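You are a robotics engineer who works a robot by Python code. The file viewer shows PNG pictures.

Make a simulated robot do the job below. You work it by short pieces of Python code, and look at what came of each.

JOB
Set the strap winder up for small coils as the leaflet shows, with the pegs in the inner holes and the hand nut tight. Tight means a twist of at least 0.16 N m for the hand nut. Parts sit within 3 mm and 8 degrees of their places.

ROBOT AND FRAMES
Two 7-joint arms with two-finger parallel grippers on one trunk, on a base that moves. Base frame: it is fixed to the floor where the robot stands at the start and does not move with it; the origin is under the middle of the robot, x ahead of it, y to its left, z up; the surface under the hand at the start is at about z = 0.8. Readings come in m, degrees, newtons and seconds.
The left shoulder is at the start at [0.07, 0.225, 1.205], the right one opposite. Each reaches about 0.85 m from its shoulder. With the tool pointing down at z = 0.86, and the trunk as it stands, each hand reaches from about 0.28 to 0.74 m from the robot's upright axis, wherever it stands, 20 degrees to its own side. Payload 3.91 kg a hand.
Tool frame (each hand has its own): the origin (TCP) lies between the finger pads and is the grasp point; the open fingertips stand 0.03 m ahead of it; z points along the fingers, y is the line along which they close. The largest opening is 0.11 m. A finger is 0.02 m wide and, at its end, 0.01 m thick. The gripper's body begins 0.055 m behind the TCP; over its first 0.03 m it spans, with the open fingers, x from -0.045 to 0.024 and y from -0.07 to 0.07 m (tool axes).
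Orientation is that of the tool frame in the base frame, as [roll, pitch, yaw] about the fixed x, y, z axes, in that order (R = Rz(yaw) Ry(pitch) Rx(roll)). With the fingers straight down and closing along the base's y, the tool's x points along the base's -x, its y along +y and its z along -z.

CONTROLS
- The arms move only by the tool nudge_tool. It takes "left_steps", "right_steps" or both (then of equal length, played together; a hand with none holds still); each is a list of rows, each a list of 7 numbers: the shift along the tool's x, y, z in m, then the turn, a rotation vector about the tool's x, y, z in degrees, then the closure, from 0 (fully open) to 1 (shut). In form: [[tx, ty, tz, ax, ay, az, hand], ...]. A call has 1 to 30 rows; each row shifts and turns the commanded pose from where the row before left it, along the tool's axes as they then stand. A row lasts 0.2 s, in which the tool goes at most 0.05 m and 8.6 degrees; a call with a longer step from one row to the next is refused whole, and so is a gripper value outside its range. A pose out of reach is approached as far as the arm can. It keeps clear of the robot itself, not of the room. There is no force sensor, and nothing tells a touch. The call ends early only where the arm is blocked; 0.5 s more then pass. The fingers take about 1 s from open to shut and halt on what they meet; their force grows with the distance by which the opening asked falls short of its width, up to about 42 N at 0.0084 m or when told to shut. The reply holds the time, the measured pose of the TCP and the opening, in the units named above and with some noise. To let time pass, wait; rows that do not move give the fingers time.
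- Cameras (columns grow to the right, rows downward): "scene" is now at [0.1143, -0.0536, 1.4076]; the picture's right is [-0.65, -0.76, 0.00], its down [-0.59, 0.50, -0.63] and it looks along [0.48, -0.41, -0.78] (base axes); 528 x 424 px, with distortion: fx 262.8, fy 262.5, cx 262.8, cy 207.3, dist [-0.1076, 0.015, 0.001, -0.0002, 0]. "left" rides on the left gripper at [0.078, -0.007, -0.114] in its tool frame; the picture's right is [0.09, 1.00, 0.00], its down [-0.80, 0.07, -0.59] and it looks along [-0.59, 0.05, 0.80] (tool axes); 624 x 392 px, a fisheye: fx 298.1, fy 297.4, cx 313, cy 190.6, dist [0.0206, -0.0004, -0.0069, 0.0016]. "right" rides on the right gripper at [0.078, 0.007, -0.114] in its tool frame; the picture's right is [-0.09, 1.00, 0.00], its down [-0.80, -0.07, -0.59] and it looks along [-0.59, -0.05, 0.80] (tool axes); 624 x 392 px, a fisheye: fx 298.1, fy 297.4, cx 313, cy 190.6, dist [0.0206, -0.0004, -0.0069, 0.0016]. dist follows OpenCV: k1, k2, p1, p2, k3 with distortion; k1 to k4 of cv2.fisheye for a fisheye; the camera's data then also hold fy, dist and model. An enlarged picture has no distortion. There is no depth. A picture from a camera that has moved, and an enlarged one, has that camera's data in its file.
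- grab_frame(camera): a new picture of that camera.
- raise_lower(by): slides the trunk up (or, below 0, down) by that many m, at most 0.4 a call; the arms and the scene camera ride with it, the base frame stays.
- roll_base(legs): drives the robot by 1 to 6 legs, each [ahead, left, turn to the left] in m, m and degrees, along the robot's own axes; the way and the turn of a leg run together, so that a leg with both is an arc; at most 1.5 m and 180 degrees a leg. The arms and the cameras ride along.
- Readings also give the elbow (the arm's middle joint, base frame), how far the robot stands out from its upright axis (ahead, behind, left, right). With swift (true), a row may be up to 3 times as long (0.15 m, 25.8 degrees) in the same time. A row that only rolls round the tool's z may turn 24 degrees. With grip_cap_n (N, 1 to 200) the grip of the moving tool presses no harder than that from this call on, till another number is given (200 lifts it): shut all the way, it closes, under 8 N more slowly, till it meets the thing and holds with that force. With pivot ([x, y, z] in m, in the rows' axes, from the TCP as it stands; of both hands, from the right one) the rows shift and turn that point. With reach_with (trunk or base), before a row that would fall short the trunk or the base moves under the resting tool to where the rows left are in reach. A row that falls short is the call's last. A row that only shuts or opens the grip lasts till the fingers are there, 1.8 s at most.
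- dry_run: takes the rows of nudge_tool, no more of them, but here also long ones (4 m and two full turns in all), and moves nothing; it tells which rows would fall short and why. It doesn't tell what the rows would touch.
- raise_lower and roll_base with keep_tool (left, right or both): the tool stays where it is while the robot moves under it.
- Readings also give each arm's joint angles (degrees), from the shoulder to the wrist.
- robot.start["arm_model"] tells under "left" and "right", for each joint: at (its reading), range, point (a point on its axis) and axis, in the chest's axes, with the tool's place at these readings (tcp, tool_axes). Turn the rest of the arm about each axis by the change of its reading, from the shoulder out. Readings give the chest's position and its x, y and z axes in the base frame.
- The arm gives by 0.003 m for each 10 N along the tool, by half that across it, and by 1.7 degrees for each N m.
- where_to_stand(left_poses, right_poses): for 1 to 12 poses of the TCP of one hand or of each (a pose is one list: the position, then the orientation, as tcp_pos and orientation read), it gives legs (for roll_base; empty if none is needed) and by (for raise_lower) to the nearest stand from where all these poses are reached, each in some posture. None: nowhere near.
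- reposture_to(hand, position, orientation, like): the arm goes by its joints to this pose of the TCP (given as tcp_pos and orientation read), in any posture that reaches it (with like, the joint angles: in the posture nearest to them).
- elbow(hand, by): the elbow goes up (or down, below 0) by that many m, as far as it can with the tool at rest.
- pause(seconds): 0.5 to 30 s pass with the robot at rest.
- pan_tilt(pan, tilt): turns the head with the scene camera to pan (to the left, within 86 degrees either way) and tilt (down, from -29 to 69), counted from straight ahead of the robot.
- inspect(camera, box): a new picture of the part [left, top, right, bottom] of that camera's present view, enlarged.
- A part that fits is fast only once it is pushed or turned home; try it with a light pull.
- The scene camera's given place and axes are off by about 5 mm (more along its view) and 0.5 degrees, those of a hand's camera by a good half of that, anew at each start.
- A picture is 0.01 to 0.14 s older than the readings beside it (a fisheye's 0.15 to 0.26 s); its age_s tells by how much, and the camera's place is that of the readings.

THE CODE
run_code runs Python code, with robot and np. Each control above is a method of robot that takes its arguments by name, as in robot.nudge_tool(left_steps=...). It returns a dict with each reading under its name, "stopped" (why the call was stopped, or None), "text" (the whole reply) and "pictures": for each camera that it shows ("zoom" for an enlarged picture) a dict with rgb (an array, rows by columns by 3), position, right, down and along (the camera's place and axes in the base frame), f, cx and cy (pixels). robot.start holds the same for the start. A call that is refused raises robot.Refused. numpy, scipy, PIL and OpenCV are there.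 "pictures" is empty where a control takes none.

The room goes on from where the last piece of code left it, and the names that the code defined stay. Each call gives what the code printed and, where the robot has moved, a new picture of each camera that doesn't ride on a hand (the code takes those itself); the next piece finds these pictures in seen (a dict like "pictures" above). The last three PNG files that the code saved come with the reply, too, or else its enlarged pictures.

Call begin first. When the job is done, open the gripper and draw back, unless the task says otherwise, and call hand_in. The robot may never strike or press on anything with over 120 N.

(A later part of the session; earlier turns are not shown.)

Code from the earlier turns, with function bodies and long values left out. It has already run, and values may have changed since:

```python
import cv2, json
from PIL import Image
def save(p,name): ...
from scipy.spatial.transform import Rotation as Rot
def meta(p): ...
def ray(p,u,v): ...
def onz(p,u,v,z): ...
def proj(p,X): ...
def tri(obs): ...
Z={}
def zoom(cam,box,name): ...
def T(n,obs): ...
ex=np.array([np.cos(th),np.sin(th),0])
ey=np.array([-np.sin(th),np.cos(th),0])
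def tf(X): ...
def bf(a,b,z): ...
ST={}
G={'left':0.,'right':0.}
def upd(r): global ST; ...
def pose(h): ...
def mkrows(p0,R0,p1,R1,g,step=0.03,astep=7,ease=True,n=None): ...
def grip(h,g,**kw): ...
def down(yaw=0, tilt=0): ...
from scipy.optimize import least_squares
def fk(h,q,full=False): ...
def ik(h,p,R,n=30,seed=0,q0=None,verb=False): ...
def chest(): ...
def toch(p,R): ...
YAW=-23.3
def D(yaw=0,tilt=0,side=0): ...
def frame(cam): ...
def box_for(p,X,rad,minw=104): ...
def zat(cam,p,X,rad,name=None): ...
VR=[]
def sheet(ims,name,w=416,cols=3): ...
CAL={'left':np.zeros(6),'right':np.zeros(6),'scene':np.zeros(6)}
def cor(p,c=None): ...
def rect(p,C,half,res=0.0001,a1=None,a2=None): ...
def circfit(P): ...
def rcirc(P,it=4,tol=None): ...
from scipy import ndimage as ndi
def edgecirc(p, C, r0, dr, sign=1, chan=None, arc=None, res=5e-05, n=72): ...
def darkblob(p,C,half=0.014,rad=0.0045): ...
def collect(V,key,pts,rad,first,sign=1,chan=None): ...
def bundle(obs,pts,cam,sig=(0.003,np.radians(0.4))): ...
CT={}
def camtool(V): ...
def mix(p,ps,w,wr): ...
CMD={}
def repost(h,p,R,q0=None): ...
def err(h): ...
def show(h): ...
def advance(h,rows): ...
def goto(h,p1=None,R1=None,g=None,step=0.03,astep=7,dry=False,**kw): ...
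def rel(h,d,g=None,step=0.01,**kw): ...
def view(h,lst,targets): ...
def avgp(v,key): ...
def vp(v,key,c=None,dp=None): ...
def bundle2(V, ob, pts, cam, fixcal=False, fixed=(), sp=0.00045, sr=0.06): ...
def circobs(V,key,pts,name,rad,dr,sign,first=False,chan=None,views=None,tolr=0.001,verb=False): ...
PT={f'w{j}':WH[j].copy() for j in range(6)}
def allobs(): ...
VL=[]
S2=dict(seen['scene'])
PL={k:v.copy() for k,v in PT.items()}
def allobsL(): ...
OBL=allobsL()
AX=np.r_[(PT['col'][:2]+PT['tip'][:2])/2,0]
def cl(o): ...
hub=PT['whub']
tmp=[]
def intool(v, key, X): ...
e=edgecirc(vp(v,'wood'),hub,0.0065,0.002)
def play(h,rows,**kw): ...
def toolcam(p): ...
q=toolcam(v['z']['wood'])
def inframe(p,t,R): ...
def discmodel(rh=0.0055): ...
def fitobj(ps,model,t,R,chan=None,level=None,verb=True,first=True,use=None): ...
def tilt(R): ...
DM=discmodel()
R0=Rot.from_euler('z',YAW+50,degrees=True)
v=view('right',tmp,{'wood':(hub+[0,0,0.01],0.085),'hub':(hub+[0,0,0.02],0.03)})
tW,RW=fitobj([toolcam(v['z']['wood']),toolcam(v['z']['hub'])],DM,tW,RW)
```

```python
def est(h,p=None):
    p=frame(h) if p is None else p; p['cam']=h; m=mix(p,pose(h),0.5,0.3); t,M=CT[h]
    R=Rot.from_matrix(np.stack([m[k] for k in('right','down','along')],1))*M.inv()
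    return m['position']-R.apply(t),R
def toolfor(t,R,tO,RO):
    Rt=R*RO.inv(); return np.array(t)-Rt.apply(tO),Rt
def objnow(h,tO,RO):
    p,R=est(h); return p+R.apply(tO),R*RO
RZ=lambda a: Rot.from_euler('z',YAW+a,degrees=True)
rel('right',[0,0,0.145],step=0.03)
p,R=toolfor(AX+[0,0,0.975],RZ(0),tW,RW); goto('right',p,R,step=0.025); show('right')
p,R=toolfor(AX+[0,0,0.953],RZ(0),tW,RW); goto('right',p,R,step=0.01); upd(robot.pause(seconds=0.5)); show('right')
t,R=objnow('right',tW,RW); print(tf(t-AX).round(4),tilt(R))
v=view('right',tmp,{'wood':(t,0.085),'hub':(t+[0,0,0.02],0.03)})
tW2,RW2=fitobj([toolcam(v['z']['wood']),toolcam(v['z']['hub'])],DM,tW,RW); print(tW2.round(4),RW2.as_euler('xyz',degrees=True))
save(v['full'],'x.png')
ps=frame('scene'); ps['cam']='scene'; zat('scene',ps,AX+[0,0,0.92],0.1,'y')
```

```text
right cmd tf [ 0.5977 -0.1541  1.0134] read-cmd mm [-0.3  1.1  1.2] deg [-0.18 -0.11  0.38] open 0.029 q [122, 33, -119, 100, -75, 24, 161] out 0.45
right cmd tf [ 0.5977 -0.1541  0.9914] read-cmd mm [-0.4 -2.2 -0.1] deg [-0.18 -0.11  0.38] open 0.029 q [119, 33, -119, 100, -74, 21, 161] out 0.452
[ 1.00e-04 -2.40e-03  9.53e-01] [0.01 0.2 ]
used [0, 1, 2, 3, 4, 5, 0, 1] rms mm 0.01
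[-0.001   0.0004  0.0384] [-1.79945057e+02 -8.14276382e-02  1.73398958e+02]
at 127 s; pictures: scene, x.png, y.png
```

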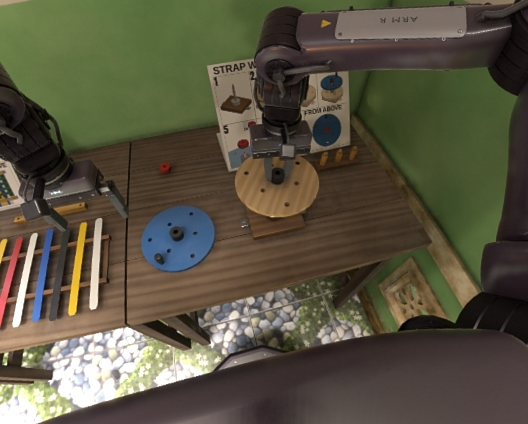

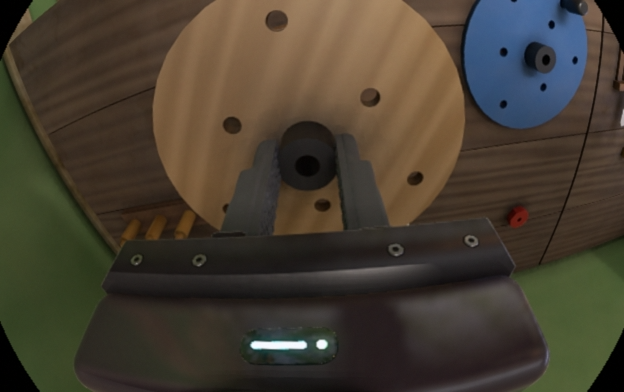

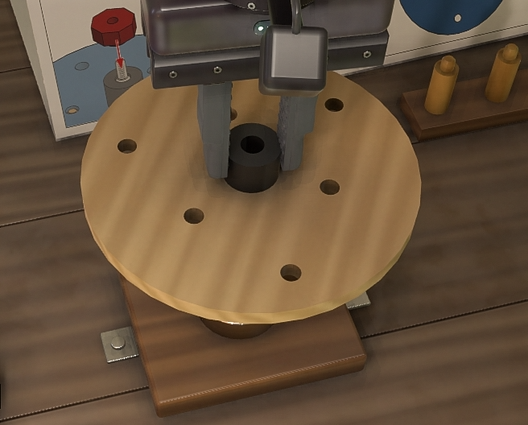

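```python
def locate(h,names=[f'b{j}' for j in range(6)],rad=0.0055,chan=[0,0,1]):
    # camera pose error from known level holes
    tm=[]; C=np.mean([PT[n] for n in names],0); v=view(h,tm,{'k':(C,0.085)}); p=vp(v,'k')
    ob=[]
    for n in names:
        X=darkblob(p,PT[n],0.008,rad)
        if X is None: continue
        e=edgecirc(p,X,rad,0.002,1,chan)
        if e is not None and e[3]<0.0002 and e[2]>0.7 and abs(e[1]-rad)<0.0005: ob.append((PT[n],ray(p,*proj(p,e[0])[0])))
    def f(x):
        R=Rot.from_rotvec(x[3:]); return np.r_[np.concatenate([np.cross(X-p['position']-x[:3],R.apply(r))/0.00006 for X,r in ob]),x[:3]/0.0004,x[3:]/np.radians(0.04)]
    s=least_squares(f,np.zeros(6),x_scale=0.001); P,R=est(h,v['full'])
    print('  locate n',len(ob),'corr mm',(tf(s.x[:3])*1000).round(2),np.degrees(s.x[3:]).round(3))
    dR=Rot.from_rotvec(s.x[3:]); return p['position']+s.x[:3]+dR.apply(P-p['position']),dR*R
P,R=locate('right'); t=P+R.apply(tW); print((tf(t-AX)*1000).round(1))
rel('right',-np.r_[(t-AX)[:2],0.002]); show('right')
P,R=locate('right'); t=P+R.apply(tW); print((tf(t-AX)*1000).round(1))
rel('right',[0,0,-0.006],step=0.003); show('right')
P,R=locate('right'); t=P+R.apply(tW); print((tf(t-AX)*1000).round(1))
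```

```text
locate n 6 corr mm [ 0.32  0.66 -0.3 ] [-0.031  0.023  0.015]
[ 5.000e-01 -1.800e+00  9.528e+02]
right cmd tf [ 0.5972 -0.1524  0.9894] read-cmd mm [-1.  -0.8 -0.6] deg [-0.18 -0.11  0.38] open 0.029 q [119, 33, -119, 100, -73, 21, 161] out 0.45
  locate n 6 corr mm [ 0.65  0.15 -0.27] [-0.017  0.007  0.017]
[-2.000e-01  3.000e-01  9.501e+02]
right cmd tf [ 0.5972 -0.1524  0.9834] read-cmd mm [ 0.1 -0.2  1.1] deg [-0.18 -0.11  0.38] open 0.029 q [118, 33, -119, 100, -73, 20, 161] out 0.449
  locate n 6 corr mm [ 0.54  0.24 -1.01] [-0.023  0.051  0.012]
[7.000e-01 1.300e+00 9.449e+02]
at 130 s; pictures: scene, 234_zoom.png, 238_zoom.png, 242_zoom.png
```

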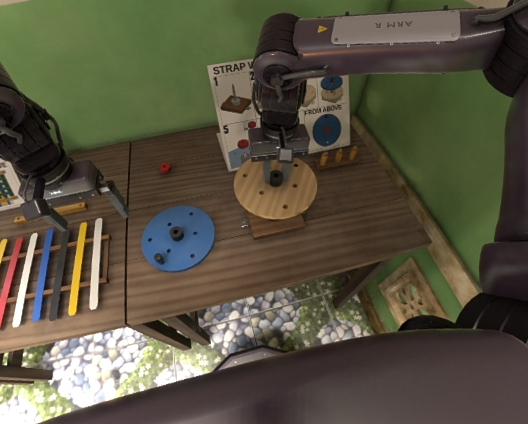

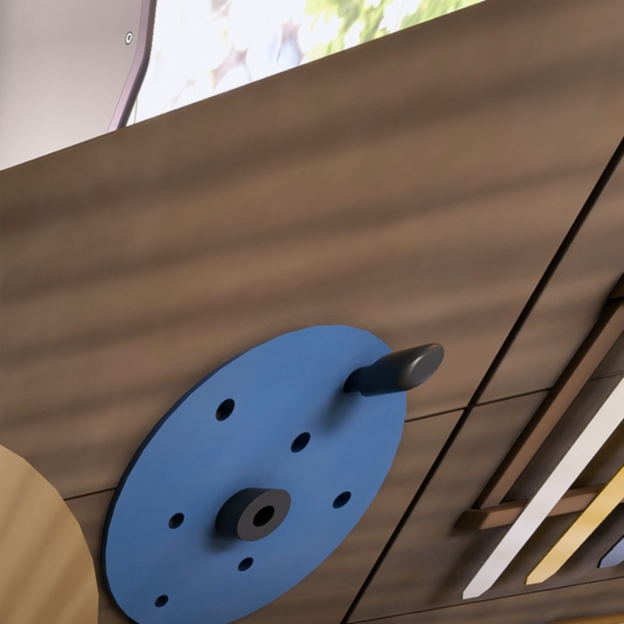

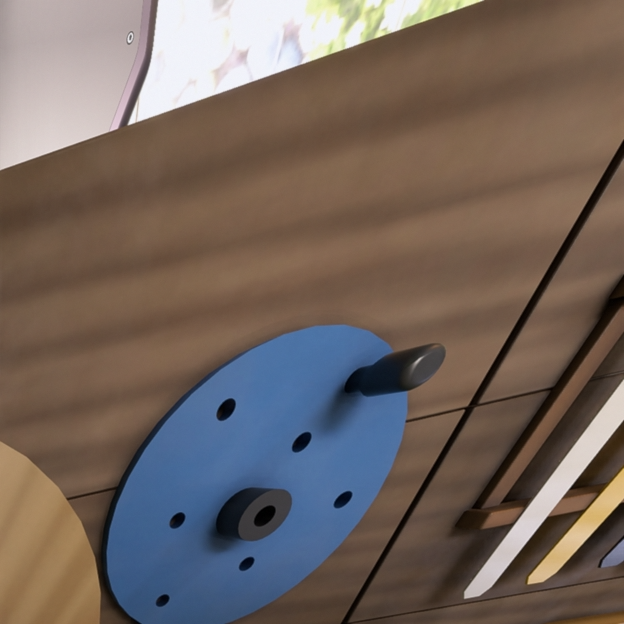

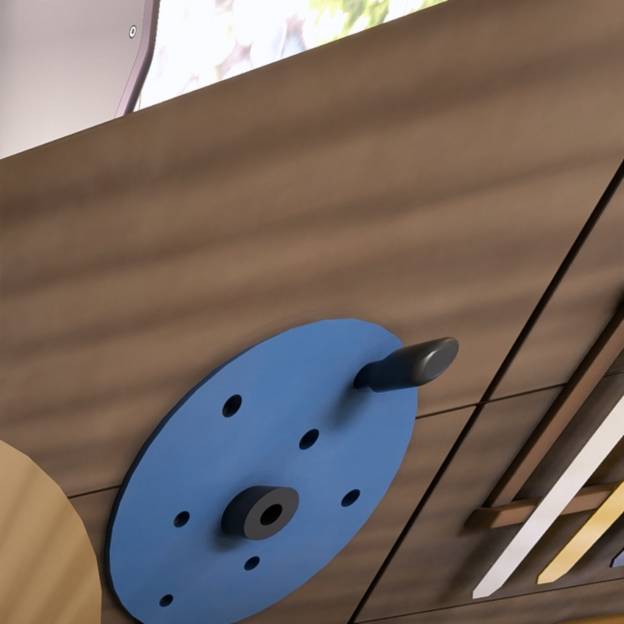

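```python
def step_down(h,dz,tO,RO,gain=0.6,loc=True):
    global t
    rel(h,np.r_[-gain*(t-AX)[:2],-dz],step=0.003)
    P,R=locate(h) if loc else est(h); t=P+R.apply(tO); c=CMD[h][0]+CMD[h][1].apply(tO)
    print('obj',(tf(t-AX)*1000).round(1),'cmd',(tf(c-AX)*1000).round(1),'tilt',tilt(R*RO),ST[h+'_opening'])
    return t[2]-c[2]
for dz in [0.009,0.004,0.004,0.005]:
    if step_down('right',dz,tW,RW)>0.002: break
v=view('right',tmp,{'wood':(t,0.085),'hub':(t+[0,0,0.02],0.03)})
tW2,RW2=fitobj([toolcam(v['z']['wood']),toolcam(v['z']['hub'])],DM,tW,RW); print(tW2.round(4),RW2.as_euler('xyz',degrees=True))
save(v['z']['hub'],'x.png')
```

```text
locate n 6 corr mm [0.8  0.39 0.42] [-0.005 -0.007  0.001]
obj [-3.00e-01 -1.00e-01  9.36e+02] cmd [-9.00e-01  1.00e+00  9.36e+02] tilt [0.05 0.24] 0.029
  locate n 5 corr mm [ 0.57  0.5  -0.44] [-0.033  0.009  0.024]
obj [3.000e-01 2.000e-01 9.328e+02] cmd [-8.00e-01  1.00e+00  9.32e+02] tilt [0.07 0.23] 0.029
  locate n 6 corr mm [0.14 0.65 0.05] [0.024 0.037 0.013]
obj [-6.000e-01 -1.000e-01  9.284e+02] cmd [-1.00e+00  9.00e-01  9.28e+02] tilt [0.06 0.25] 0.029
  locate n 6 corr mm [ 0.13 -0.22 -0.1 ] [0.003 0.026 0.01 ]
obj [6.000e-01 2.000e-01 9.235e+02] cmd [-6.00e-01  1.00e+00  9.23e+02] tilt [0.1  0.25] 0.029
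used [0, 1, 2, 3, 4, 5, 0, 1] rms mm 0.015
[-0.001   0.0004  0.0384] [-1.79960772e+02 -8.40521823e-02  1.73370693e+02]
at 138 s; pictures: scene, x.png
```

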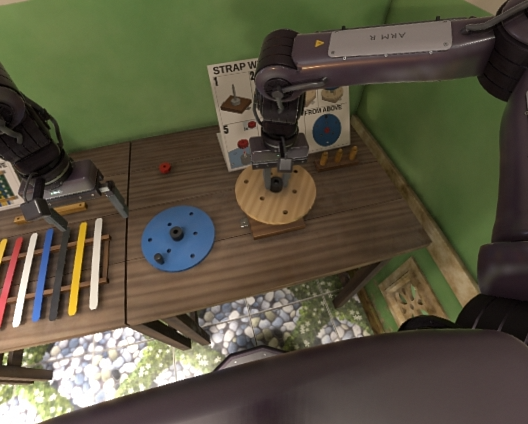

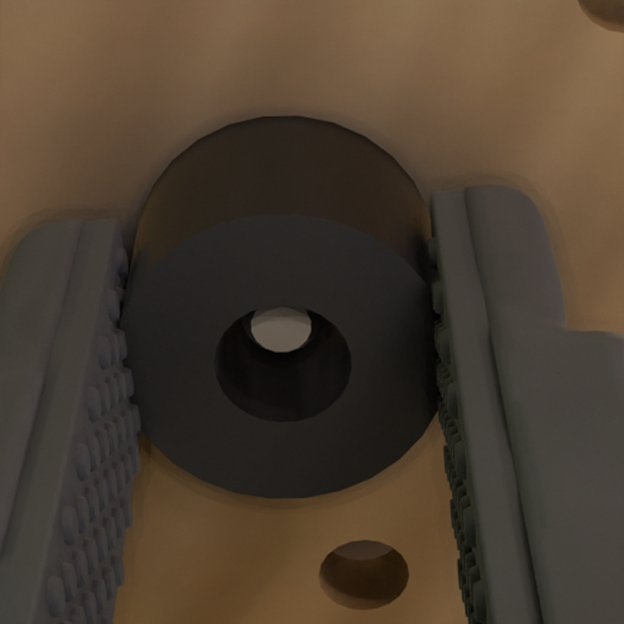

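```python
for dz in [0.015,0.02,0.02,0.012,0.005]:
    if step_down('right',dz,tW,RW,gain=0.0,loc=False)>0.002: break
v=view('right',tmp,{'wood':(t,0.085),'hub':(t+[0,0,0.02],0.03)})
tW2,RW2=fitobj([toolcam(v['z']['wood'])],DM,tW,RW); print(tW2.round(4),RW2.as_euler('xyz',degrees=True))
save(v['full'],'x.png')
```

```text
obj [-9.000e-01  8.000e-01  9.081e+02] cmd [-6.00e-01  1.00e+00  9.08e+02] tilt [0.01 0.27] 0.029
obj [3.000e-01 4.000e-01 8.889e+02] cmd [-6.00e-01  1.00e+00  8.88e+02] tilt [-0.07  0.23] 0.029
obj [-9.000e-01  8.000e-01  8.692e+02] cmd [-6.00e-01  1.00e+00  8.68e+02] tilt [0.14 0.24] 0.029
obj [-4.000e-01  4.000e-01  8.567e+02] cmd [-6.00e-01  1.00e+00  8.56e+02] tilt [0.09 0.25] 0.029
obj [-4.000e-01  5.000e-01  8.518e+02] cmd [-6.00e-01  1.00e+00  8.51e+02] tilt [0.04 0.25] 0.029
used [2, 3, 4, 5] rms mm 0.004
[-0.001   0.0004  0.0384] [-1.79948068e+02 -1.06281745e-01  1.73345460e+02]
at 148 s; pictures: scene, x.png
```

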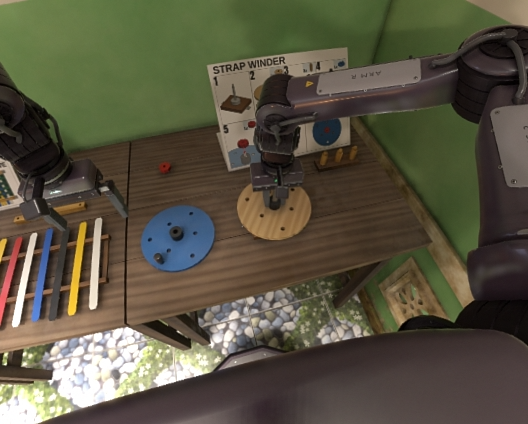

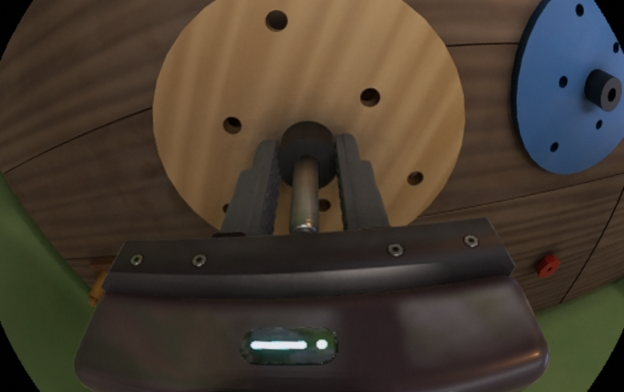

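```python
step_down('right',0.003,tW,RW,gain=0.0,loc=False)
step_down('right',0.0015,tW,RW,gain=0.0,loc=False)
grip('right',cl(0.055)); rel('right',[0,0,0.10],step=0.02)
goto('right',bf(0.60,-0.19,0.99),D(20))
VW=[]
def wdisc(h,t0,R0,chan=None,model=None,use=None):
    v=view(h,VW,{'d':(t0,0.08)}); t,R=fitobj([vp(v,'d')],model or DM,t0,R0,chan=chan,use=use); print('disc',(tf(t-AX)*1000).round(1),'tilt',tilt(R),'ang',(R.as_euler('xyz',degrees=True)[2]-YAW).round(2)); return t,R,v
tD,RD,v=wdisc('right',AX+[0,0,0.8483],RZ(0),use=range(1,7)); save(v['full'],'x.png')
```

```text
obj [ 3.000e-01 -3.000e-01  8.514e+02] cmd [-6.00e-01  1.00e+00  8.48e+02] tilt [-0.05  0.1 ] 0.029
obj [ 3.000e-01 -3.000e-01  8.513e+02] cmd [-6.000e-01  1.000e+00  8.465e+02] tilt [-0.04  0.1 ] 0.029
used [1, 2, 3, 4, 5, 6] rms mm 0.007
disc [-5.000e-01  3.000e-01  8.509e+02] tilt [0.05 0.05] ang 0.07
at 155 s; pictures: scene, x.png
```

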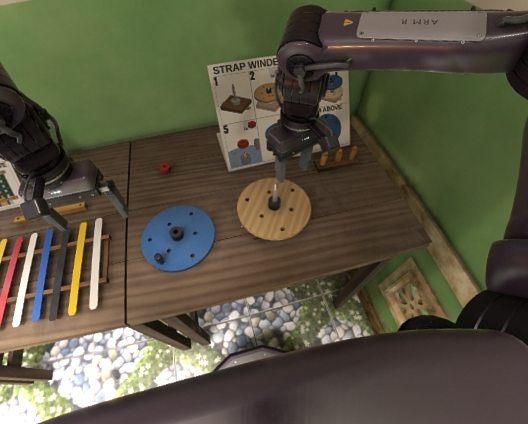

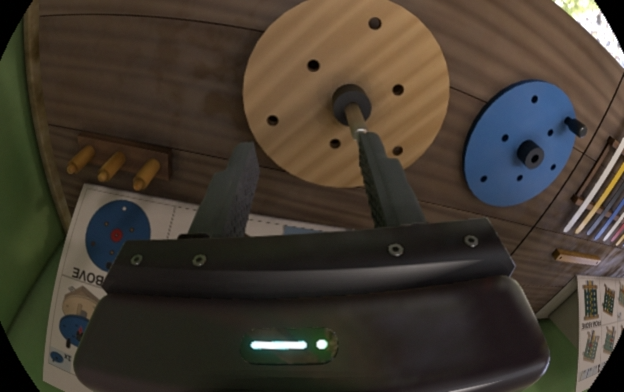

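```python
def draw(p,curves,col=(255,0,0),scale=1):
    im=cv2.resize(p['rgb'],None,fx=scale,fy=scale,interpolation=cv2.INTER_CUBIC) if scale!=1 else p['rgb'].copy()
    for X in curves:
        for u,w in proj(p,X):
            if abs(u)<5000 and abs(w)<5000: cv2.circle(im,(int(round((u+.5)*scale-.5)),int(round((w+.5)*scale-.5))),0,col,-1)
    return im
def circ(C,r,n=120): a=np.linspace(0,2*np.pi,n,endpoint=False); return np.array(C)+r*np.stack([np.cos(a),np.sin(a),0*a],1)
e=edgecirc(vp(v,'d'),tD,0.095,0.006,-1,arc=(-60,60)); print(e)
pl=frame('left'); pl['cam']='left'
goto('left',bf(0.60,0.05,0.93),D(-90,45)); show('left')
tmp=[];vl=view('left',tmp,{'edge':(tD+0.095*ey-[0,0,0.01],0.03),'all':(tD,0.1)})
q=vp(vl,'edge')
Image.fromarray(draw(q,[circ(tD,0.095,400),circ(tD-[0,0,0.010],0.095,400),circ(tD-[0,0,0.012],0.095,400)])).save('x.png'); save(vl['z']['all'],'y.png'); save(vl['full'],'w.png')
```

```text
None
left cmd tf [0.6  0.05 0.93] read-cmd mm [1.4 0.2 1.1] deg [-0.2  -0.07  0.17] open 0.1101 q [104, 41, -126, 100, -21, 27, 69] out 0.473
at 160 s; pictures: scene, x.png, y.png, w.png
```

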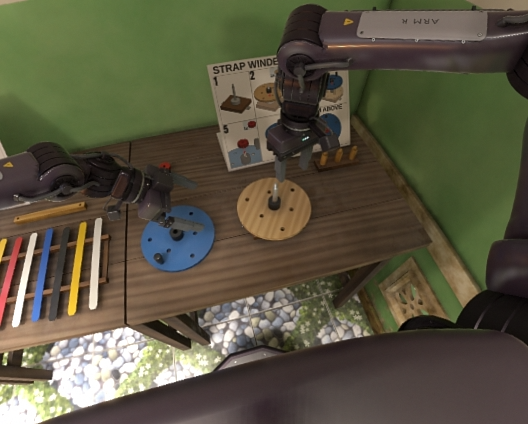

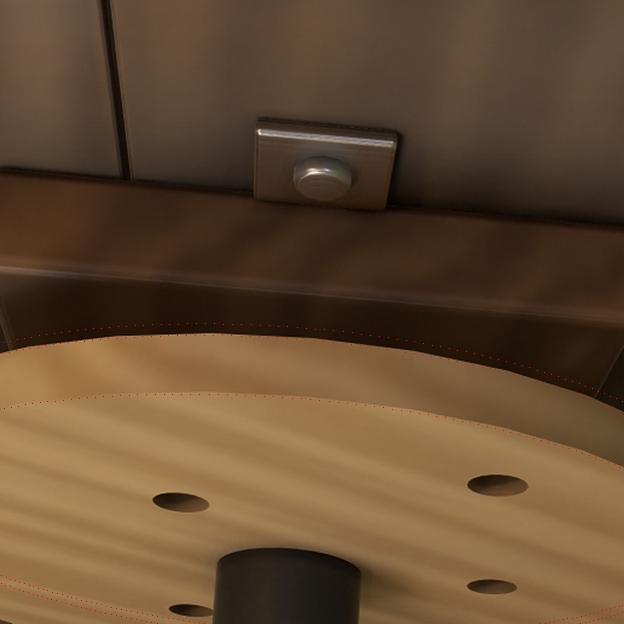

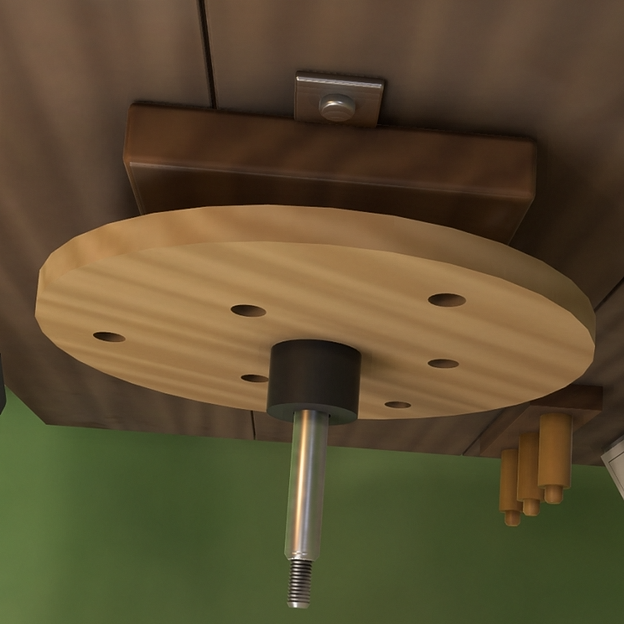

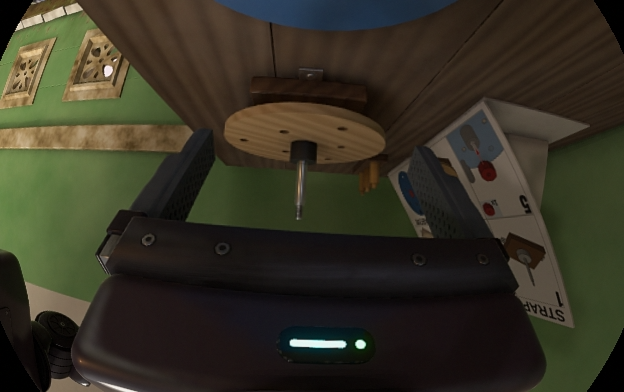

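```python
def onaxis(p,u,w,XY):
    r=ray(p,u,w); o=p['position']; s=((np.array(XY)[:2]-o[:2])@r[:2])/(r[:2]@r[:2]); X=o+s*r; return X,np.linalg.norm(X[:2]-np.array(XY)[:2])
q=vp(vl,'all')
for n,uv in dict(tip=(298,605),sh=(302,555),hubtop=(311,409)).items(): print(n,onaxis(q,*uv,AX))
# pegs
pg={0:{4:(285,270),6:(826-624,453),8:None},1:{4:(382,431),6:(925-624,511),8:(280,1027-624)},2:{4:(452,546),6:(1008-624,560),8:(478,1013-624)}}
PG=[]
for k,d in pg.items():
    X,e=tri([(vp(VR[i],'pegs'),*uv) for i,uv in d.items() if uv]); PG.append(X); print(k,tf(X).round(4),e)
q=vp(VR[9],'pegs')
print('peg body top',onaxis(q,937-624,1015-624,PG[1]),'near bottom edge',onaxis(q,937-624,853-624,PG[1]-0.009*ex))
print('width',np.linalg.norm(onaxis(q,901-624,1015-624,PG[1])[0]-onaxis(q,974-624,1015-624,PG[1])[0]))
q=vp(vl,'full')
# leaflet plane
for a,b in [((227,170),(487,99)),((208,66),(573,327))]:
    X,e=tri([(S2,*a),(q,*b)]); print('leaflet',tf(X).round(3),e)
zz=zat('left',vl['full'],AX+[0,0,0.925],0.02,'x')
zz=zat('left',vl['full'],PG[2]-[0,0,0.02],0.04,'y')
```

```text
tip (array([ 0.48864884, -0.37800006,  0.93860472]), np.float64(0.0004281972997472479))
sh (array([ 0.48880331, -0.37806402,  0.92158433]), np.float64(0.0002610088866599122))
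hubtop (array([ 0.48840875, -0.37790031,  0.87050637]), np.float64(0.000688182368208112))
0 [ 0.7384 -0.4549  0.862 ] [array([-0.9, -0. ]), array([ 0.3, -0.2])]
1 [ 0.7385 -0.4043  0.862 ] [array([1. , 0.7]), array([-0.7,  0.8]), array([-1.4, -2.1])]
2 [ 0.7395 -0.3546  0.8609] [array([1.6, 0.7]), array([-1.6,  1.2]), array([-1.2, -3.9])]
peg body top (array([ 0.51836701, -0.6634517 ,  0.85480434]), np.float64(4.5804190213501726e-05)) near bottom edge (array([ 0.5106871 , -0.65888521,  0.81445726]), np.float64(0.0011189843715558694))
width 0.017397691180902574
leaflet [ 0.779 -0.048  0.814] [array([0.1, 0.4]), array([1. , 0.9])]
leaflet [ 0.926 -0.051  1.063] [array([1. , 0.7]), array([1.5, 1.7])]
at 160 s; pictures: x.png, y.png
```

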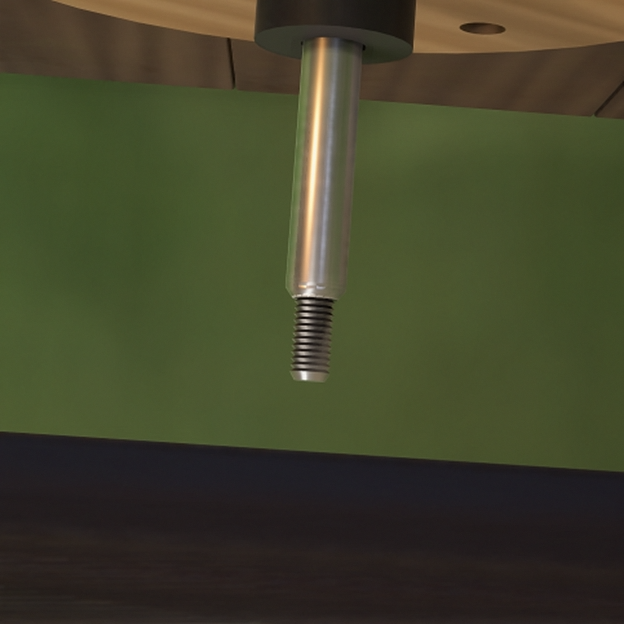

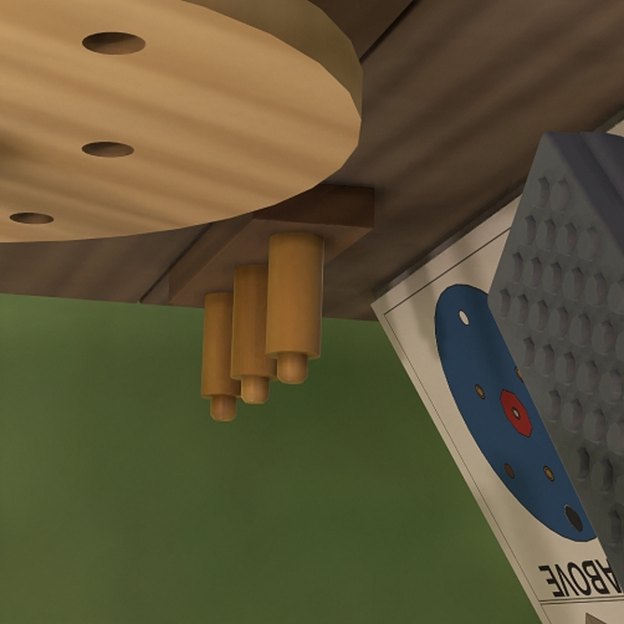

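```python
goto('left',bf(0.60,0.09,0.94),D(-90,42))
goto('right',bf(0.66,-0.30,1.0),D(0),g=cl(0.036))
goto('right',np.r_[PG[2][:2],0.856],D(0),dry=True)
goto('right',np.r_[PG[0][:2],0.856],D(0),dry=True)
goto('right',np.r_[PG[2][:2],0.93],D(0))
goto('right',np.r_[PG[2][:2],0.905],D(0),step=0.01); show('right')
tmp=[];v=view('right',tmp,{'p':(PG[2]-[0,0,0.02],0.03),'all':(PG[1]-[0,0,0.02],0.08)}); save(v['full'],'x.png')
q=vp(v,'p'); c=np.r_[PG[2][:2],0]
Image.fromarray(draw(q,[circ(c+[0,0,0.854],0.009),circ(c+[0,0,0.814],0.009),circ(c+[0,0,0.8625],0.003,40)])).save('y.png')
```

```text
every row is in reach
right hand would fall short: row 11 (row 11: joint 3 at its end (1 is at the shoulder); short by 0.006 m and 0.0 degrees; another posture of the arm reaches the last pose; with reach_with the robot looks for a place from which the rows are in reach)
right cmd tf [ 0.7395 -0.3546  0.905 ] read-cmd mm [0.3 0.4 1.3] deg [-0.2  0.1  0.2] open 0.0362 q [100, 27, -131, 44, -69, 32, 110] out 0.423
at 168 s; pictures: scene, x.png, y.png
```

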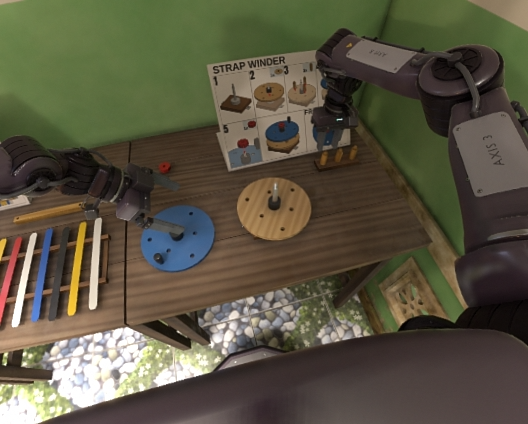

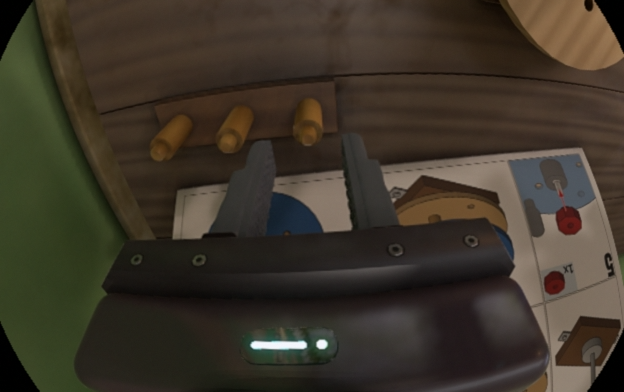

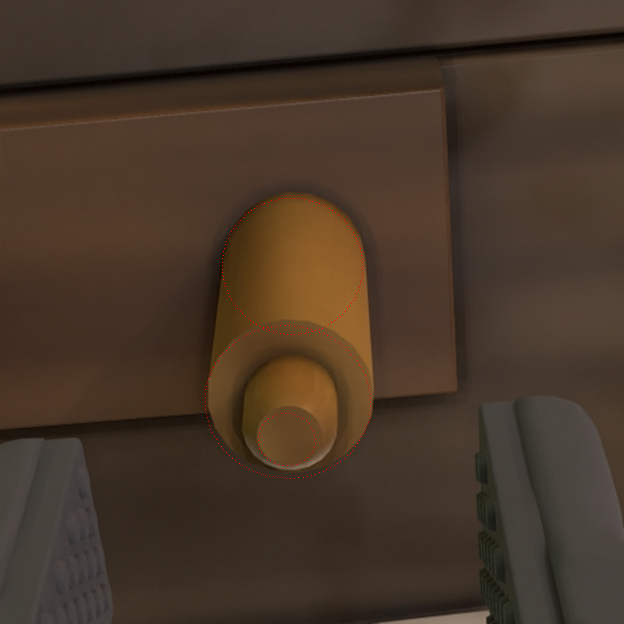

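```python
rel('right',[0,0,0.02])
r=upd(robot.raise_lower(by=-0.08,keep_tool='both')); print(r['text'])
for h in('left','right'):
    show(h)
def edgefit(ps,curvesfn,t,R,free=(0,1,2),search=(10,5,3),prior=(0.002,0.002,0.001,0.02,0.02,0.05),verb=True):
    t0,R0=np.array(t,float),R; x=np.zeros(6); free=list(free)
    P=lambda x:(t0+x[:3],R0*Rot.from_rotvec(x[3:]))
    for sr in search:
        data=[]
        for p in ps:
            im=ndi.gaussian_filter(p['rgb'].astype(np.float32),(1,1,0)); tt,RR=P(x)
            for X in curvesfn(RR.inv().apply(p['position']-tt)):
                uv=proj(p,tt+RR.apply(X)); tg=np.gradient(uv,axis=0); tg/=np.linalg.norm(tg,axis=1)[:,None]+1e-9; nn=np.c_[-tg[:,1],tg[:,0]]
                s=np.arange(-sr,sr+.01,0.25); Q=uv[:,None]+nn[:,None]*s[None,:,None]; H,W=im.shape[:2]
                ok=((Q[...,0]>1)&(Q[...,0]<W-2)&(Q[...,1]>1)&(Q[...,1]<H-2)).all(1)
                pr=np.stack([ndi.map_coordinates(im[...,c],[Q[...,1],Q[...,0]],order=1,mode='nearest') for c in range(3)],-1)
                g=np.linalg.norm(np.gradient(pr,axis=1),axis=2)*4; k=(g*np.exp(-(s/sr)**2*0.5)).argmax(1); gm=g[np.arange(len(k)),k]
                ok&=(gm>1.5)&(k>0)&(k<len(s)-1)
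                if ok.sum(): data.append((p,X[ok],Q[np.arange(len(k)),k][ok],nn[ok]))
        def f(y):
            xx=x.copy(); xx[free]=y; tt,RR=P(xx)
            return np.r_[np.concatenate([((proj(p,tt+RR.apply(X))-Q)*nn).sum(1) for p,X,Q,nn in data]),y/np.array(prior)[free]]
        s=least_squares(f,x[free],loss='cauchy',f_scale=1.0,x_scale=np.array(prior)[free]); x[free]=s.x
    if verb: print('  edgefit n',len(s.fun),'med px',np.median(np.abs(s.fun)).round(2),'dx mm',(x[:3]*1000).round(2),'deg',np.degrees(x[3:]).round(2))
    return P(x)
def arc(z,r,a0,a1,n=30): a=np.radians(np.linspace(a0,a1,n)); return np.c_[r*np.cos(a),r*np.sin(a),z+0*a]
def sil(c,r,z0,z1,n=15):
    a=np.arctan2(c[1],c[0]); d=np.arccos(min(1,r/np.hypot(c[0],c[1])))
    return [np.c_[np.full(n,r*np.cos(a+s*d)),np.full(n,r*np.sin(a+s*d)),np.linspace(z0,z1,n)] for s in(1,-1)]
# peg frame: origin at the lower shoulder
def pegtop(c):
    a=np.degrees(np.arctan2(c[1],c[0]))
    return [arc(0.04,0.0089,a-150,a+150,50),arc(0,0.0089,a-75,a+75),arc(0.049,0.0034,a-180,a+170,20)]+sil(c,0.0089,0.002,0.038)
def overlay(p,fn,t,R,name=None):
    im=draw(p,[t+R.apply(X) for X in fn(R.inv().apply(p['position']-t))],(0,255,255))
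    if name: Image.fromarray(im).save(name)
    return im
I3=Rot.identity()
tP,RP=edgefit([q],pegtop,c+[0,0,0.814],I3,prior=(.002,.002,.002,.02,.02,.02)); print(tf(tP)); overlay(q,pegtop,tP,RP,'y.png')
qa=vp(v,'all'); PB=[]
for k in range(3):
    tp,_=edgefit([qa,vp(VR[4],'pegs'),vp(VR[6],'pegs')],pegtop,np.r_[PG[k][:2],0.813],I3,search=(5,3,2),prior=(.002,.002,.002,.02,.02,.02)); print(tf(tp)); PB.append(tp)
```

```text
clock: 171.0
left_tcp_pos: [0.5863, -0.1557, 0.9404]
left_orientation: [-179.8, 41.9, 66.6]
left_opening: 0.1101
left_joint angles: [115.4, 48.4, -121.0, 104.4, -34.7, 34.5, 69.4]
left_elbow: [0.5061, 0.2642, 1.2099]
right_tcp_pos: [0.5394, -0.6187, 0.9269]
right_orientation: [-179.8, -0.1, 156.9]
right_opening: 0.0362
right_joint angles: [109.3, 25.2, -132.8, 41.5, -80.2, 36.8, 103.4]
right_elbow: [0.2717, -0.4817, 1.206]
trunk travel left (down, up): [-0.62, 0.32]
robot x, y, heading: [0.0903, -0.0401, -22.3]
stands out: [0.681, 0.265, 0.517, 0.421]
chest position: [0.096, -0.0408, 1.1273]
chest axes: [[0.9234, -0.3838, -0.0049], [0.3838, 0.9234, 0.0002], [0.0045, -0.0021, 1.0]]
head pan, tilt: [-15.1, 54.9]
left cmd tf [0.6  0.09 0.94] read-cmd mm [ 0.1 -1.1  0.4] deg [ 0.1   0.15 -0.23] open 0.1101 q [115, 48, -121, 104, -35, 34, 69] out 0.421
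right cmd tf [ 0.7395 -0.3546  0.925 ] read-cmd mm [ 0.6 -0.2  1.9] deg [-0.2  0.1  0.2] open 0.0362 q [109, 25, -133, 42, -80, 37, 103] out 0.421
  edgefit n 132 med px 0.28 dx mm [-0.96  0.87  1.28] deg [0. 0. 0.]
[ 0.73828724 -0.35423086  0.81527525]
  edgefit n 388 med px 0.26 dx mm [0.47 0.27 1.7 ] deg [0. 0. 0.]
[ 0.73872984 -0.45449311  0.81470004]
  edgefit n 387 med px 0.24 dx mm [ 0.14 -0.3   1.63] deg [0. 0. 0.]
[ 0.73876575 -0.40448217  0.81462729]
  edgefit n 390 med px 0.27 dx mm [-0.64  0.55  1.66] deg [0. 0. 0.]
[ 0.73871316 -0.35439497  0.81465845]
at 171 s; pictures: scene, y.png
```

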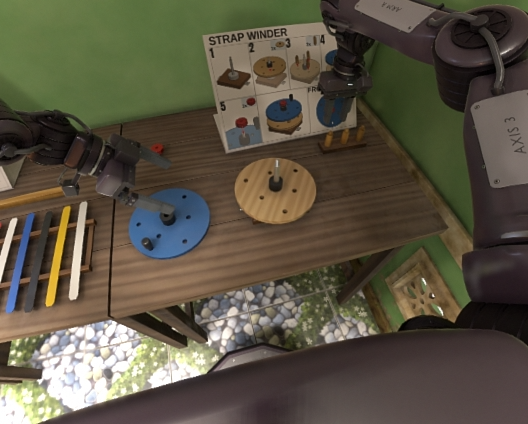

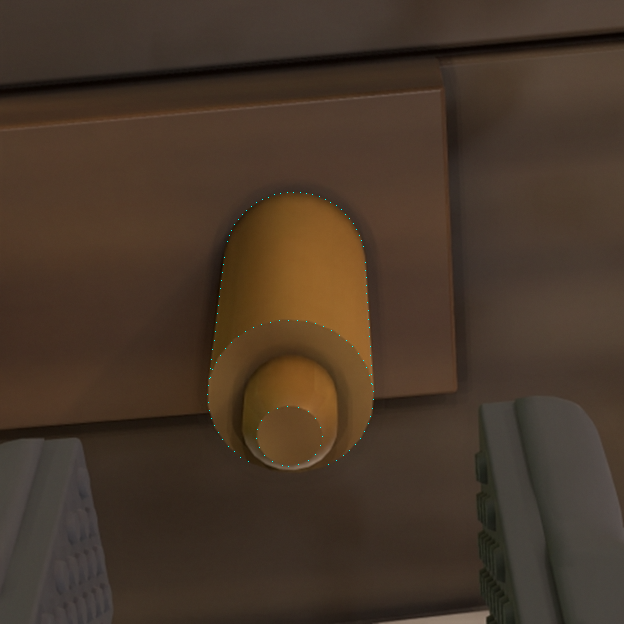

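```python
def tz(h,v,key): return toolcam(v['z'][key])
def peg_in_tool(t0,R0,free=(0,1,2),fn=pegtop,search=(14,6,3),name='y.png'):
    p=frame('right'); p['cam']='right'; pt=toolcam(p)
    z=zat('right',pt,t0+R0.apply([0,0,0.018]),0.024); q=toolcam(z)
    t,R=edgefit([q],fn,t0,R0,free=free,search=search,prior=(.002,.002,.002,.03,.03,.02)); overlay(q,fn,t,R,name); print('peg in tool',(t*1000).round(2),tilt(R)); return t,R,q
def approach_peg(k,R):
    goto('right',np.r_[PB[k][:2],0.885],R,step=0.015); upd(robot.pause(seconds=0.5))
    P,Rr=est('right'); t,RR,q=peg_in_tool(Rr.inv().apply(PB[k]-P),Rr.inv())
    d=Rr.apply(t); print('offset',tf(d).round(4))
    rel('right',np.r_[d[:2],-0.028],step=0.008); upd(robot.pause(seconds=0.5)); show('right')
    P,Rr=est('right'); return peg_in_tool(Rr.inv().apply(PB[k]-P),Rr.inv())
tP,RP,q=approach_peg(2,D(0))
```

```text
edgefit n 131 med px 0.33 dx mm [ 0.14  1.05 -0.19] deg [0. 0. 0.]
peg in tool [ 0.85  1.16 70.35] [ 0.13 -0.16]
offset [-0.001   0.001  -0.0704]
right cmd tf [ 0.7377 -0.3534  0.857 ] read-cmd mm [ 0.5 -0.8  0.5] deg [-0.2  0.1  0.2] open 0.0362 q [102, 28, -129, 44, -74, 31, 108] out 0.427
  edgefit n 131 med px 0.48 dx mm [-0.05 -0.08 -0.97] deg [0. 0. 0.]
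peg in tool [-4.000e-01  3.000e-02  4.189e+01] [ 0.08 -0.24]
at 175 s; pictures: scene, y.png
```

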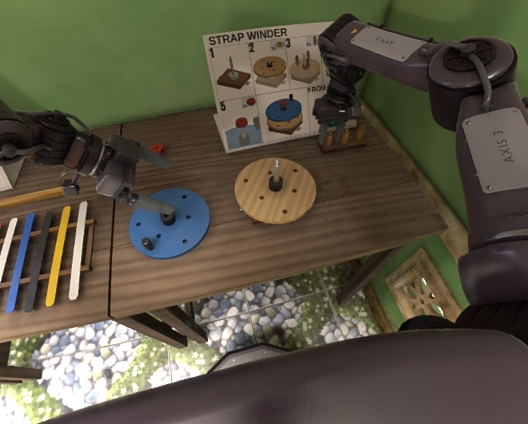

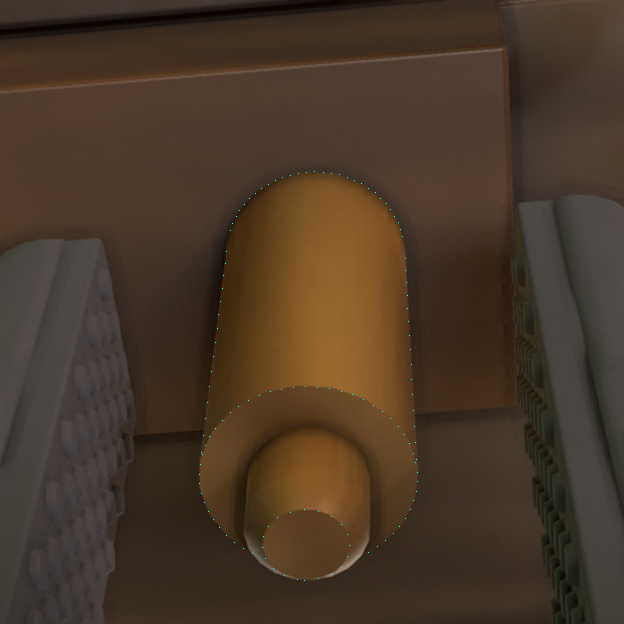

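```python
grip('right',1.0,grip_cap_n=25); upd(robot.pause(seconds=0.5)); show('right')
rel('right',[0,0,0.015],step=0.004); show('right')
rel('right',[0,0,0.04],step=0.015); show('right')
tP,RP,q=peg_in_tool(tP,RP,free=(0,1,2,3,4))
ps=frame('scene'); ps['cam']='scene'; zat('scene',ps,PB[1]+[0,0,0.04],0.09,'x')
```

```text
right cmd tf [ 0.7377 -0.3534  0.857 ] read-cmd mm [ 0.9 -0.5  1. ] deg [-0.2  0.3  0.3] open 0.0169 q [102, 28, -129, 44, -74, 31, 107] out 0.425
right cmd tf [ 0.7377 -0.3534  0.872 ] read-cmd mm [-0.2 -1.3  1.7] deg [-0.2  0.3  0.3] open 0.0169 q [104, 28, -129, 44, -76, 31, 106] out 0.427
right cmd tf [ 0.7377 -0.3534  0.912 ] read-cmd mm [ 1.1 -1.2  0.8] deg [-0.2  0.3  0.3] open 0.0169 q [107, 26, -130, 42, -80, 34, 103] out 0.421
  edgefit n 133 med px 0.34 dx mm [0.13 0.51 0.59] deg [-0.18 -0.26  0.  ]
peg in tool [-0.27  0.54 42.49] [ 0.39 -0.17]
at 181 s; pictures: scene, y.png, x.png
```

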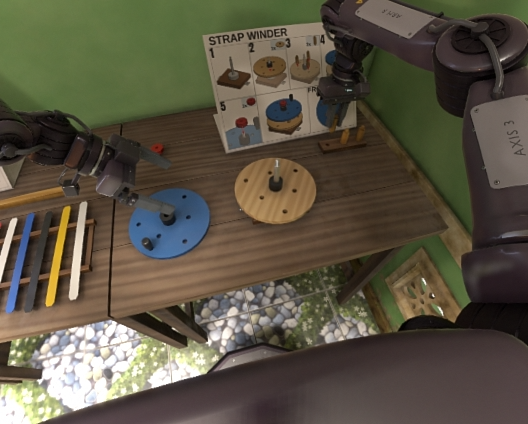

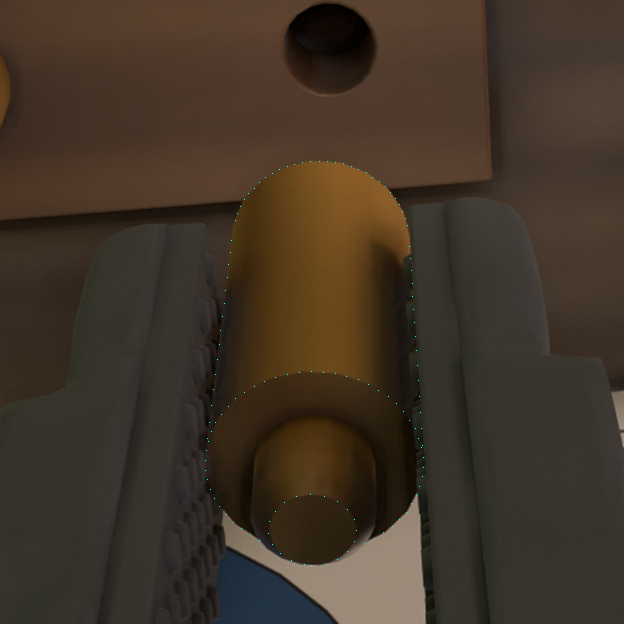

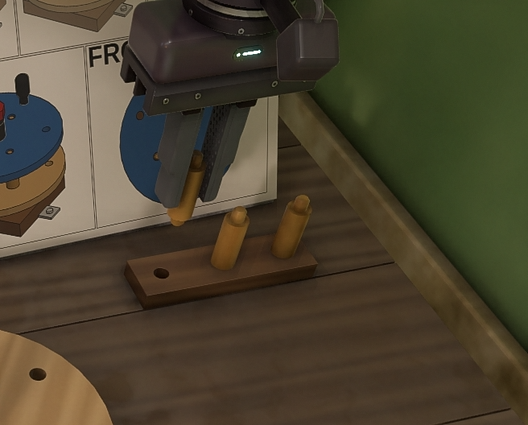

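```python
def holepos(k): return tD+RD.apply(DM[1+k][0])
def disc_in_tool(use=range(1,7)):
    upd(robot.pause(seconds=0.5)); p=frame('right'); p['cam']='right'; P,R=est('right',p)
    t0,R0=R.inv().apply(tD-P),R.inv()*RD; pt=toolcam(p)
    z=zat('right',pt,t0,0.08); t,RR=fitobj([toolcam(z)],DM,t0,R0,use=use,first=True)
    return t,RR,P,R,z
def peg_off(k,use=range(1,7)):
    t,RR,P,R,z=disc_in_tool(use)
    tipP=tP+RP.apply([0,0,-0.009]); hole=t+RR.apply(DM[1+k][0])
    d=R.apply(hole-tipP); nrm=RR.apply([0,0,1]); hgt=(tipP-hole)@nrm; lat=R.apply(hole-(tipP-hgt*nrm))
    print('hole-tip lateral',(tf(lat)*1000).round(2),'tip height',(hgt*1000).round(2),'peg tilt vs disc',tilt(RR.inv()*RP),'disc ang',((R*RR).as_euler('xyz',degrees=True)[2]-YAW).round(2))
    return lat,hgt,z
def to_hole(k,yaw):
    rel('right',[0,0,1.01-CMD['right'][0][2]])
    H=holepos(k); y0=(CMD['right'][1]*D(0).inv()).as_euler('xyz',degrees=True)[2]
    goto('right',np.r_[(H+0.02*(H-AX)/0.045*[1,1,0])[:2],1.01],D(min(yaw,60)))
    while yaw>60+1e-6 and y0<yaw-1e-6:
        y0=min(yaw,max(y0,60)+120); goto('right',None,D(y0),astep=15)
    R=D(yaw); off=R.apply(tP)
    goto('right',H+[0,0,0.03]-off+[0,0,0.04],R,step=0.02)
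    goto('right',H+[0,0,0.022]-off,R,step=0.015); show('right')
to_hole(0,30)
lat,hgt,z=peg_off(0); save(z,'y.png')
def leftlook(X,rad,name):
    p=frame('left'); p['cam']='left'; z=zat('left',cor(p),X,rad); Z[name]=z; Image.fromarray(z['rgb'][::-1,::-1]).save(name+'.png'); return z
leftlook(holepos(0)+[0,0,0.015],0.03,'x')
```

```text
NOTE ['right hand out of reach, approached as far as the arm can: row 12 (row 12: joint 3, 5 at its end (1 is at the shoulder); short by 0.007 m and 0.0 degrees)']
Traceback (most recent call last):
  File "code40", line 15, in to_hole
    rel('right',[0,0,1.01-CMD['right'][0][2]])
    ~~~^^^^^^^^^^^^^^^^^^^^^^^^^^^^^^^^^^^^^^^
  File "code20", line 30, in rel
    p0,R0=CMD[h]; return goto(h,p0+np.array(d,float),R0,g,step,**kw)
                         ~~~~^^^^^^^^^^^^^^^^^^^^^^^^^^^^^^^^^^^^^^^
  File "code20", line 28, in goto
    return play(h,rows,**kw)
  File "code27", line 8, in play
    CMD[h]=pose(h); raise RuntimeError('stopped or short')
                    ^^^^^^^^^^^^^^^^^^^^^^^^^^^^^^^^^^^^^^
RuntimeError: stopped or short
at 184 s; pictures: scene
```

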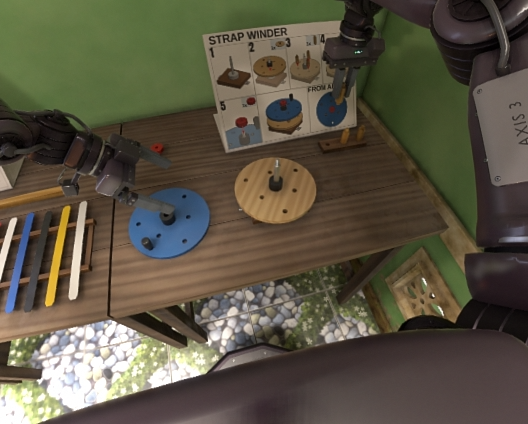

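```python
show('right')
goto('right',bf(0.66,-0.28,1.0),D(0))
r=upd(robot.raise_lower(by=0.10,keep_tool='both')); show('right'); show('left')
def to_hole(k,yaw):
    H=holepos(k); y0=(CMD['right'][1]*D(0).inv()).as_euler('xyz',degrees=True)[2]
    goto('right',np.r_[H[:2],1.01],D(min(yaw,60)))
    while yaw>60+1e-6 and y0<yaw-1e-6:
        y0=min(yaw,max(y0,60)+120); goto('right',None,D(y0),astep=15)
    R=D(yaw); off=R.apply(tP)
    goto('right',H+[0,0,0.03]-off+[0,0,0.04],R,step=0.02)
    goto('right',H+[0,0,0.022]-off,R,step=0.015); show('right')
to_hole(0,30)
lat,hgt,z=peg_off(0); save(z,'y.png')
def leftlook(X,rad,name):
    p=frame('left'); p['cam']='left'; z=zat('left',cor(p),X,rad); Z[name]=z; Image.fromarray(z['rgb'][::-1,::-1]).save(name+'.png'); return z
leftlook(holepos(0)+[0,0,0.015],0.03,'x')
```

```text
right cmd tf [ 0.7353 -0.3527  1.0019] read-cmd mm [0. 0. 0.] deg [0. 0. 0.] open 0.0169 q [118, 20, -144, 39, -84, 50, 99] out 0.418
right cmd tf [ 0.66 -0.28  1.  ] read-cmd mm [ 2.4 -0.9 -0.8] deg [-0.3 -0.1 -0.2] open 0.0169 q [121, 37, -134, 84, -69, 26, 133] out 0.475
left cmd tf [0.6  0.09 0.94] read-cmd mm [ 0.6 -1.3 -1.1] deg [ 0.1   0.15 -0.23] open 0.1101 q [104, 45, -125, 100, -27, 28, 63] out 0.475
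right cmd tf [ 0.6433 -0.1542  0.9154] read-cmd mm [ 2.6  0.4 -0.6] deg [-0.1   0.17 -0.5 ] open 0.0169 q [107, 25, -125, 85, -64, 17, 120] out 0.419
used [1, 2, 3, 4, 6] rms mm 0.005
hole-tip lateral [-2.7  -0.49  0.  ] tip height 12.42 peg tilt vs disc [-0.32 -0.18] disc ang 0.1
at 195 s; pictures: scene, y.png, x.png
```

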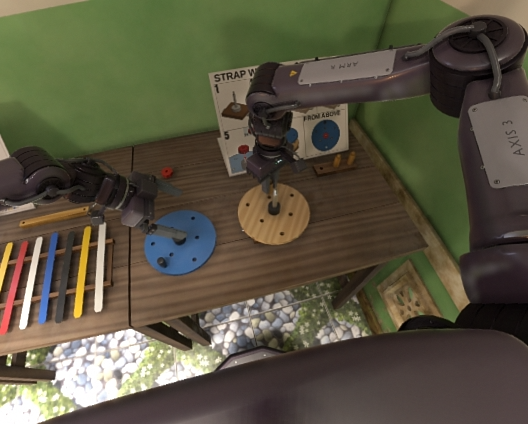

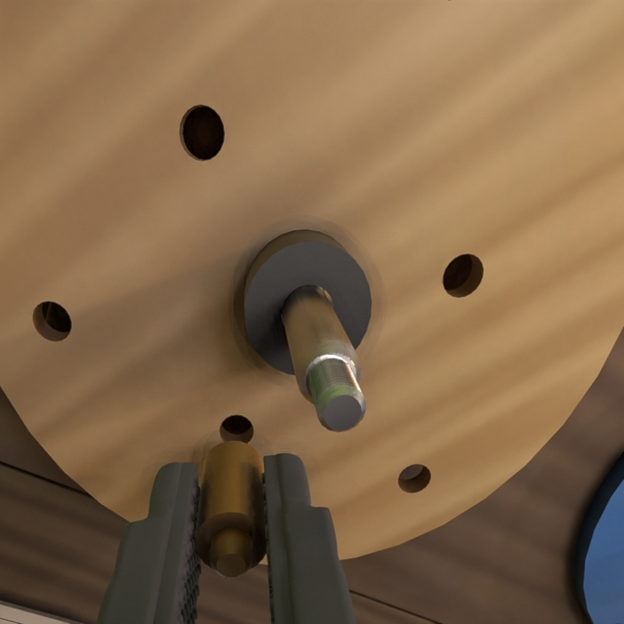

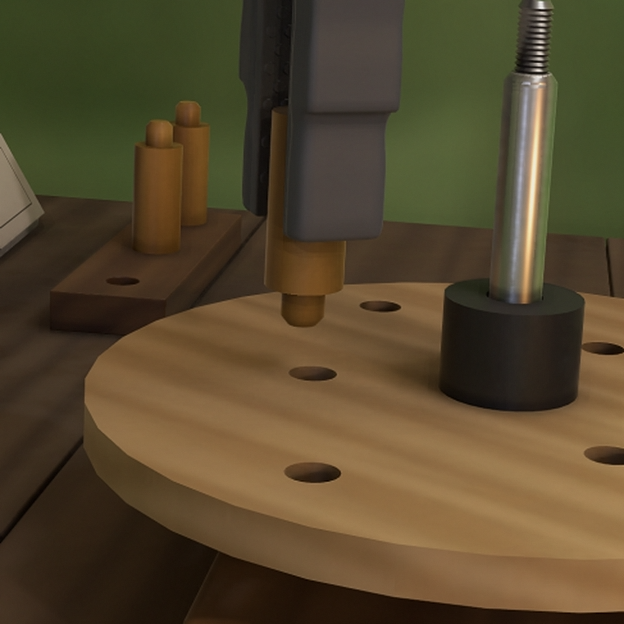

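```python
def peg_servo(k,use=range(1,7)):
    global lat,hgt
    for i in range(5):
        rel('right',lat+[0,0,-(hgt-0.002)],step=0.004); lat,hgt,z=peg_off(k,use)
        if np.linalg.norm(lat)<0.0006: break
peg_servo(0,[2,3,4,5,6]); leftlook(holepos(0)+[0,0,0.015],0.02,'x')
```

```text
used [2, 3, 4, 6] rms mm 0.004
hole-tip lateral [ 0.2  -0.45 -0.  ] tip height 3.39 peg tilt vs disc [-0.34 -0.17] disc ang 0.1
at 197 s; pictures: scene, x.png
```

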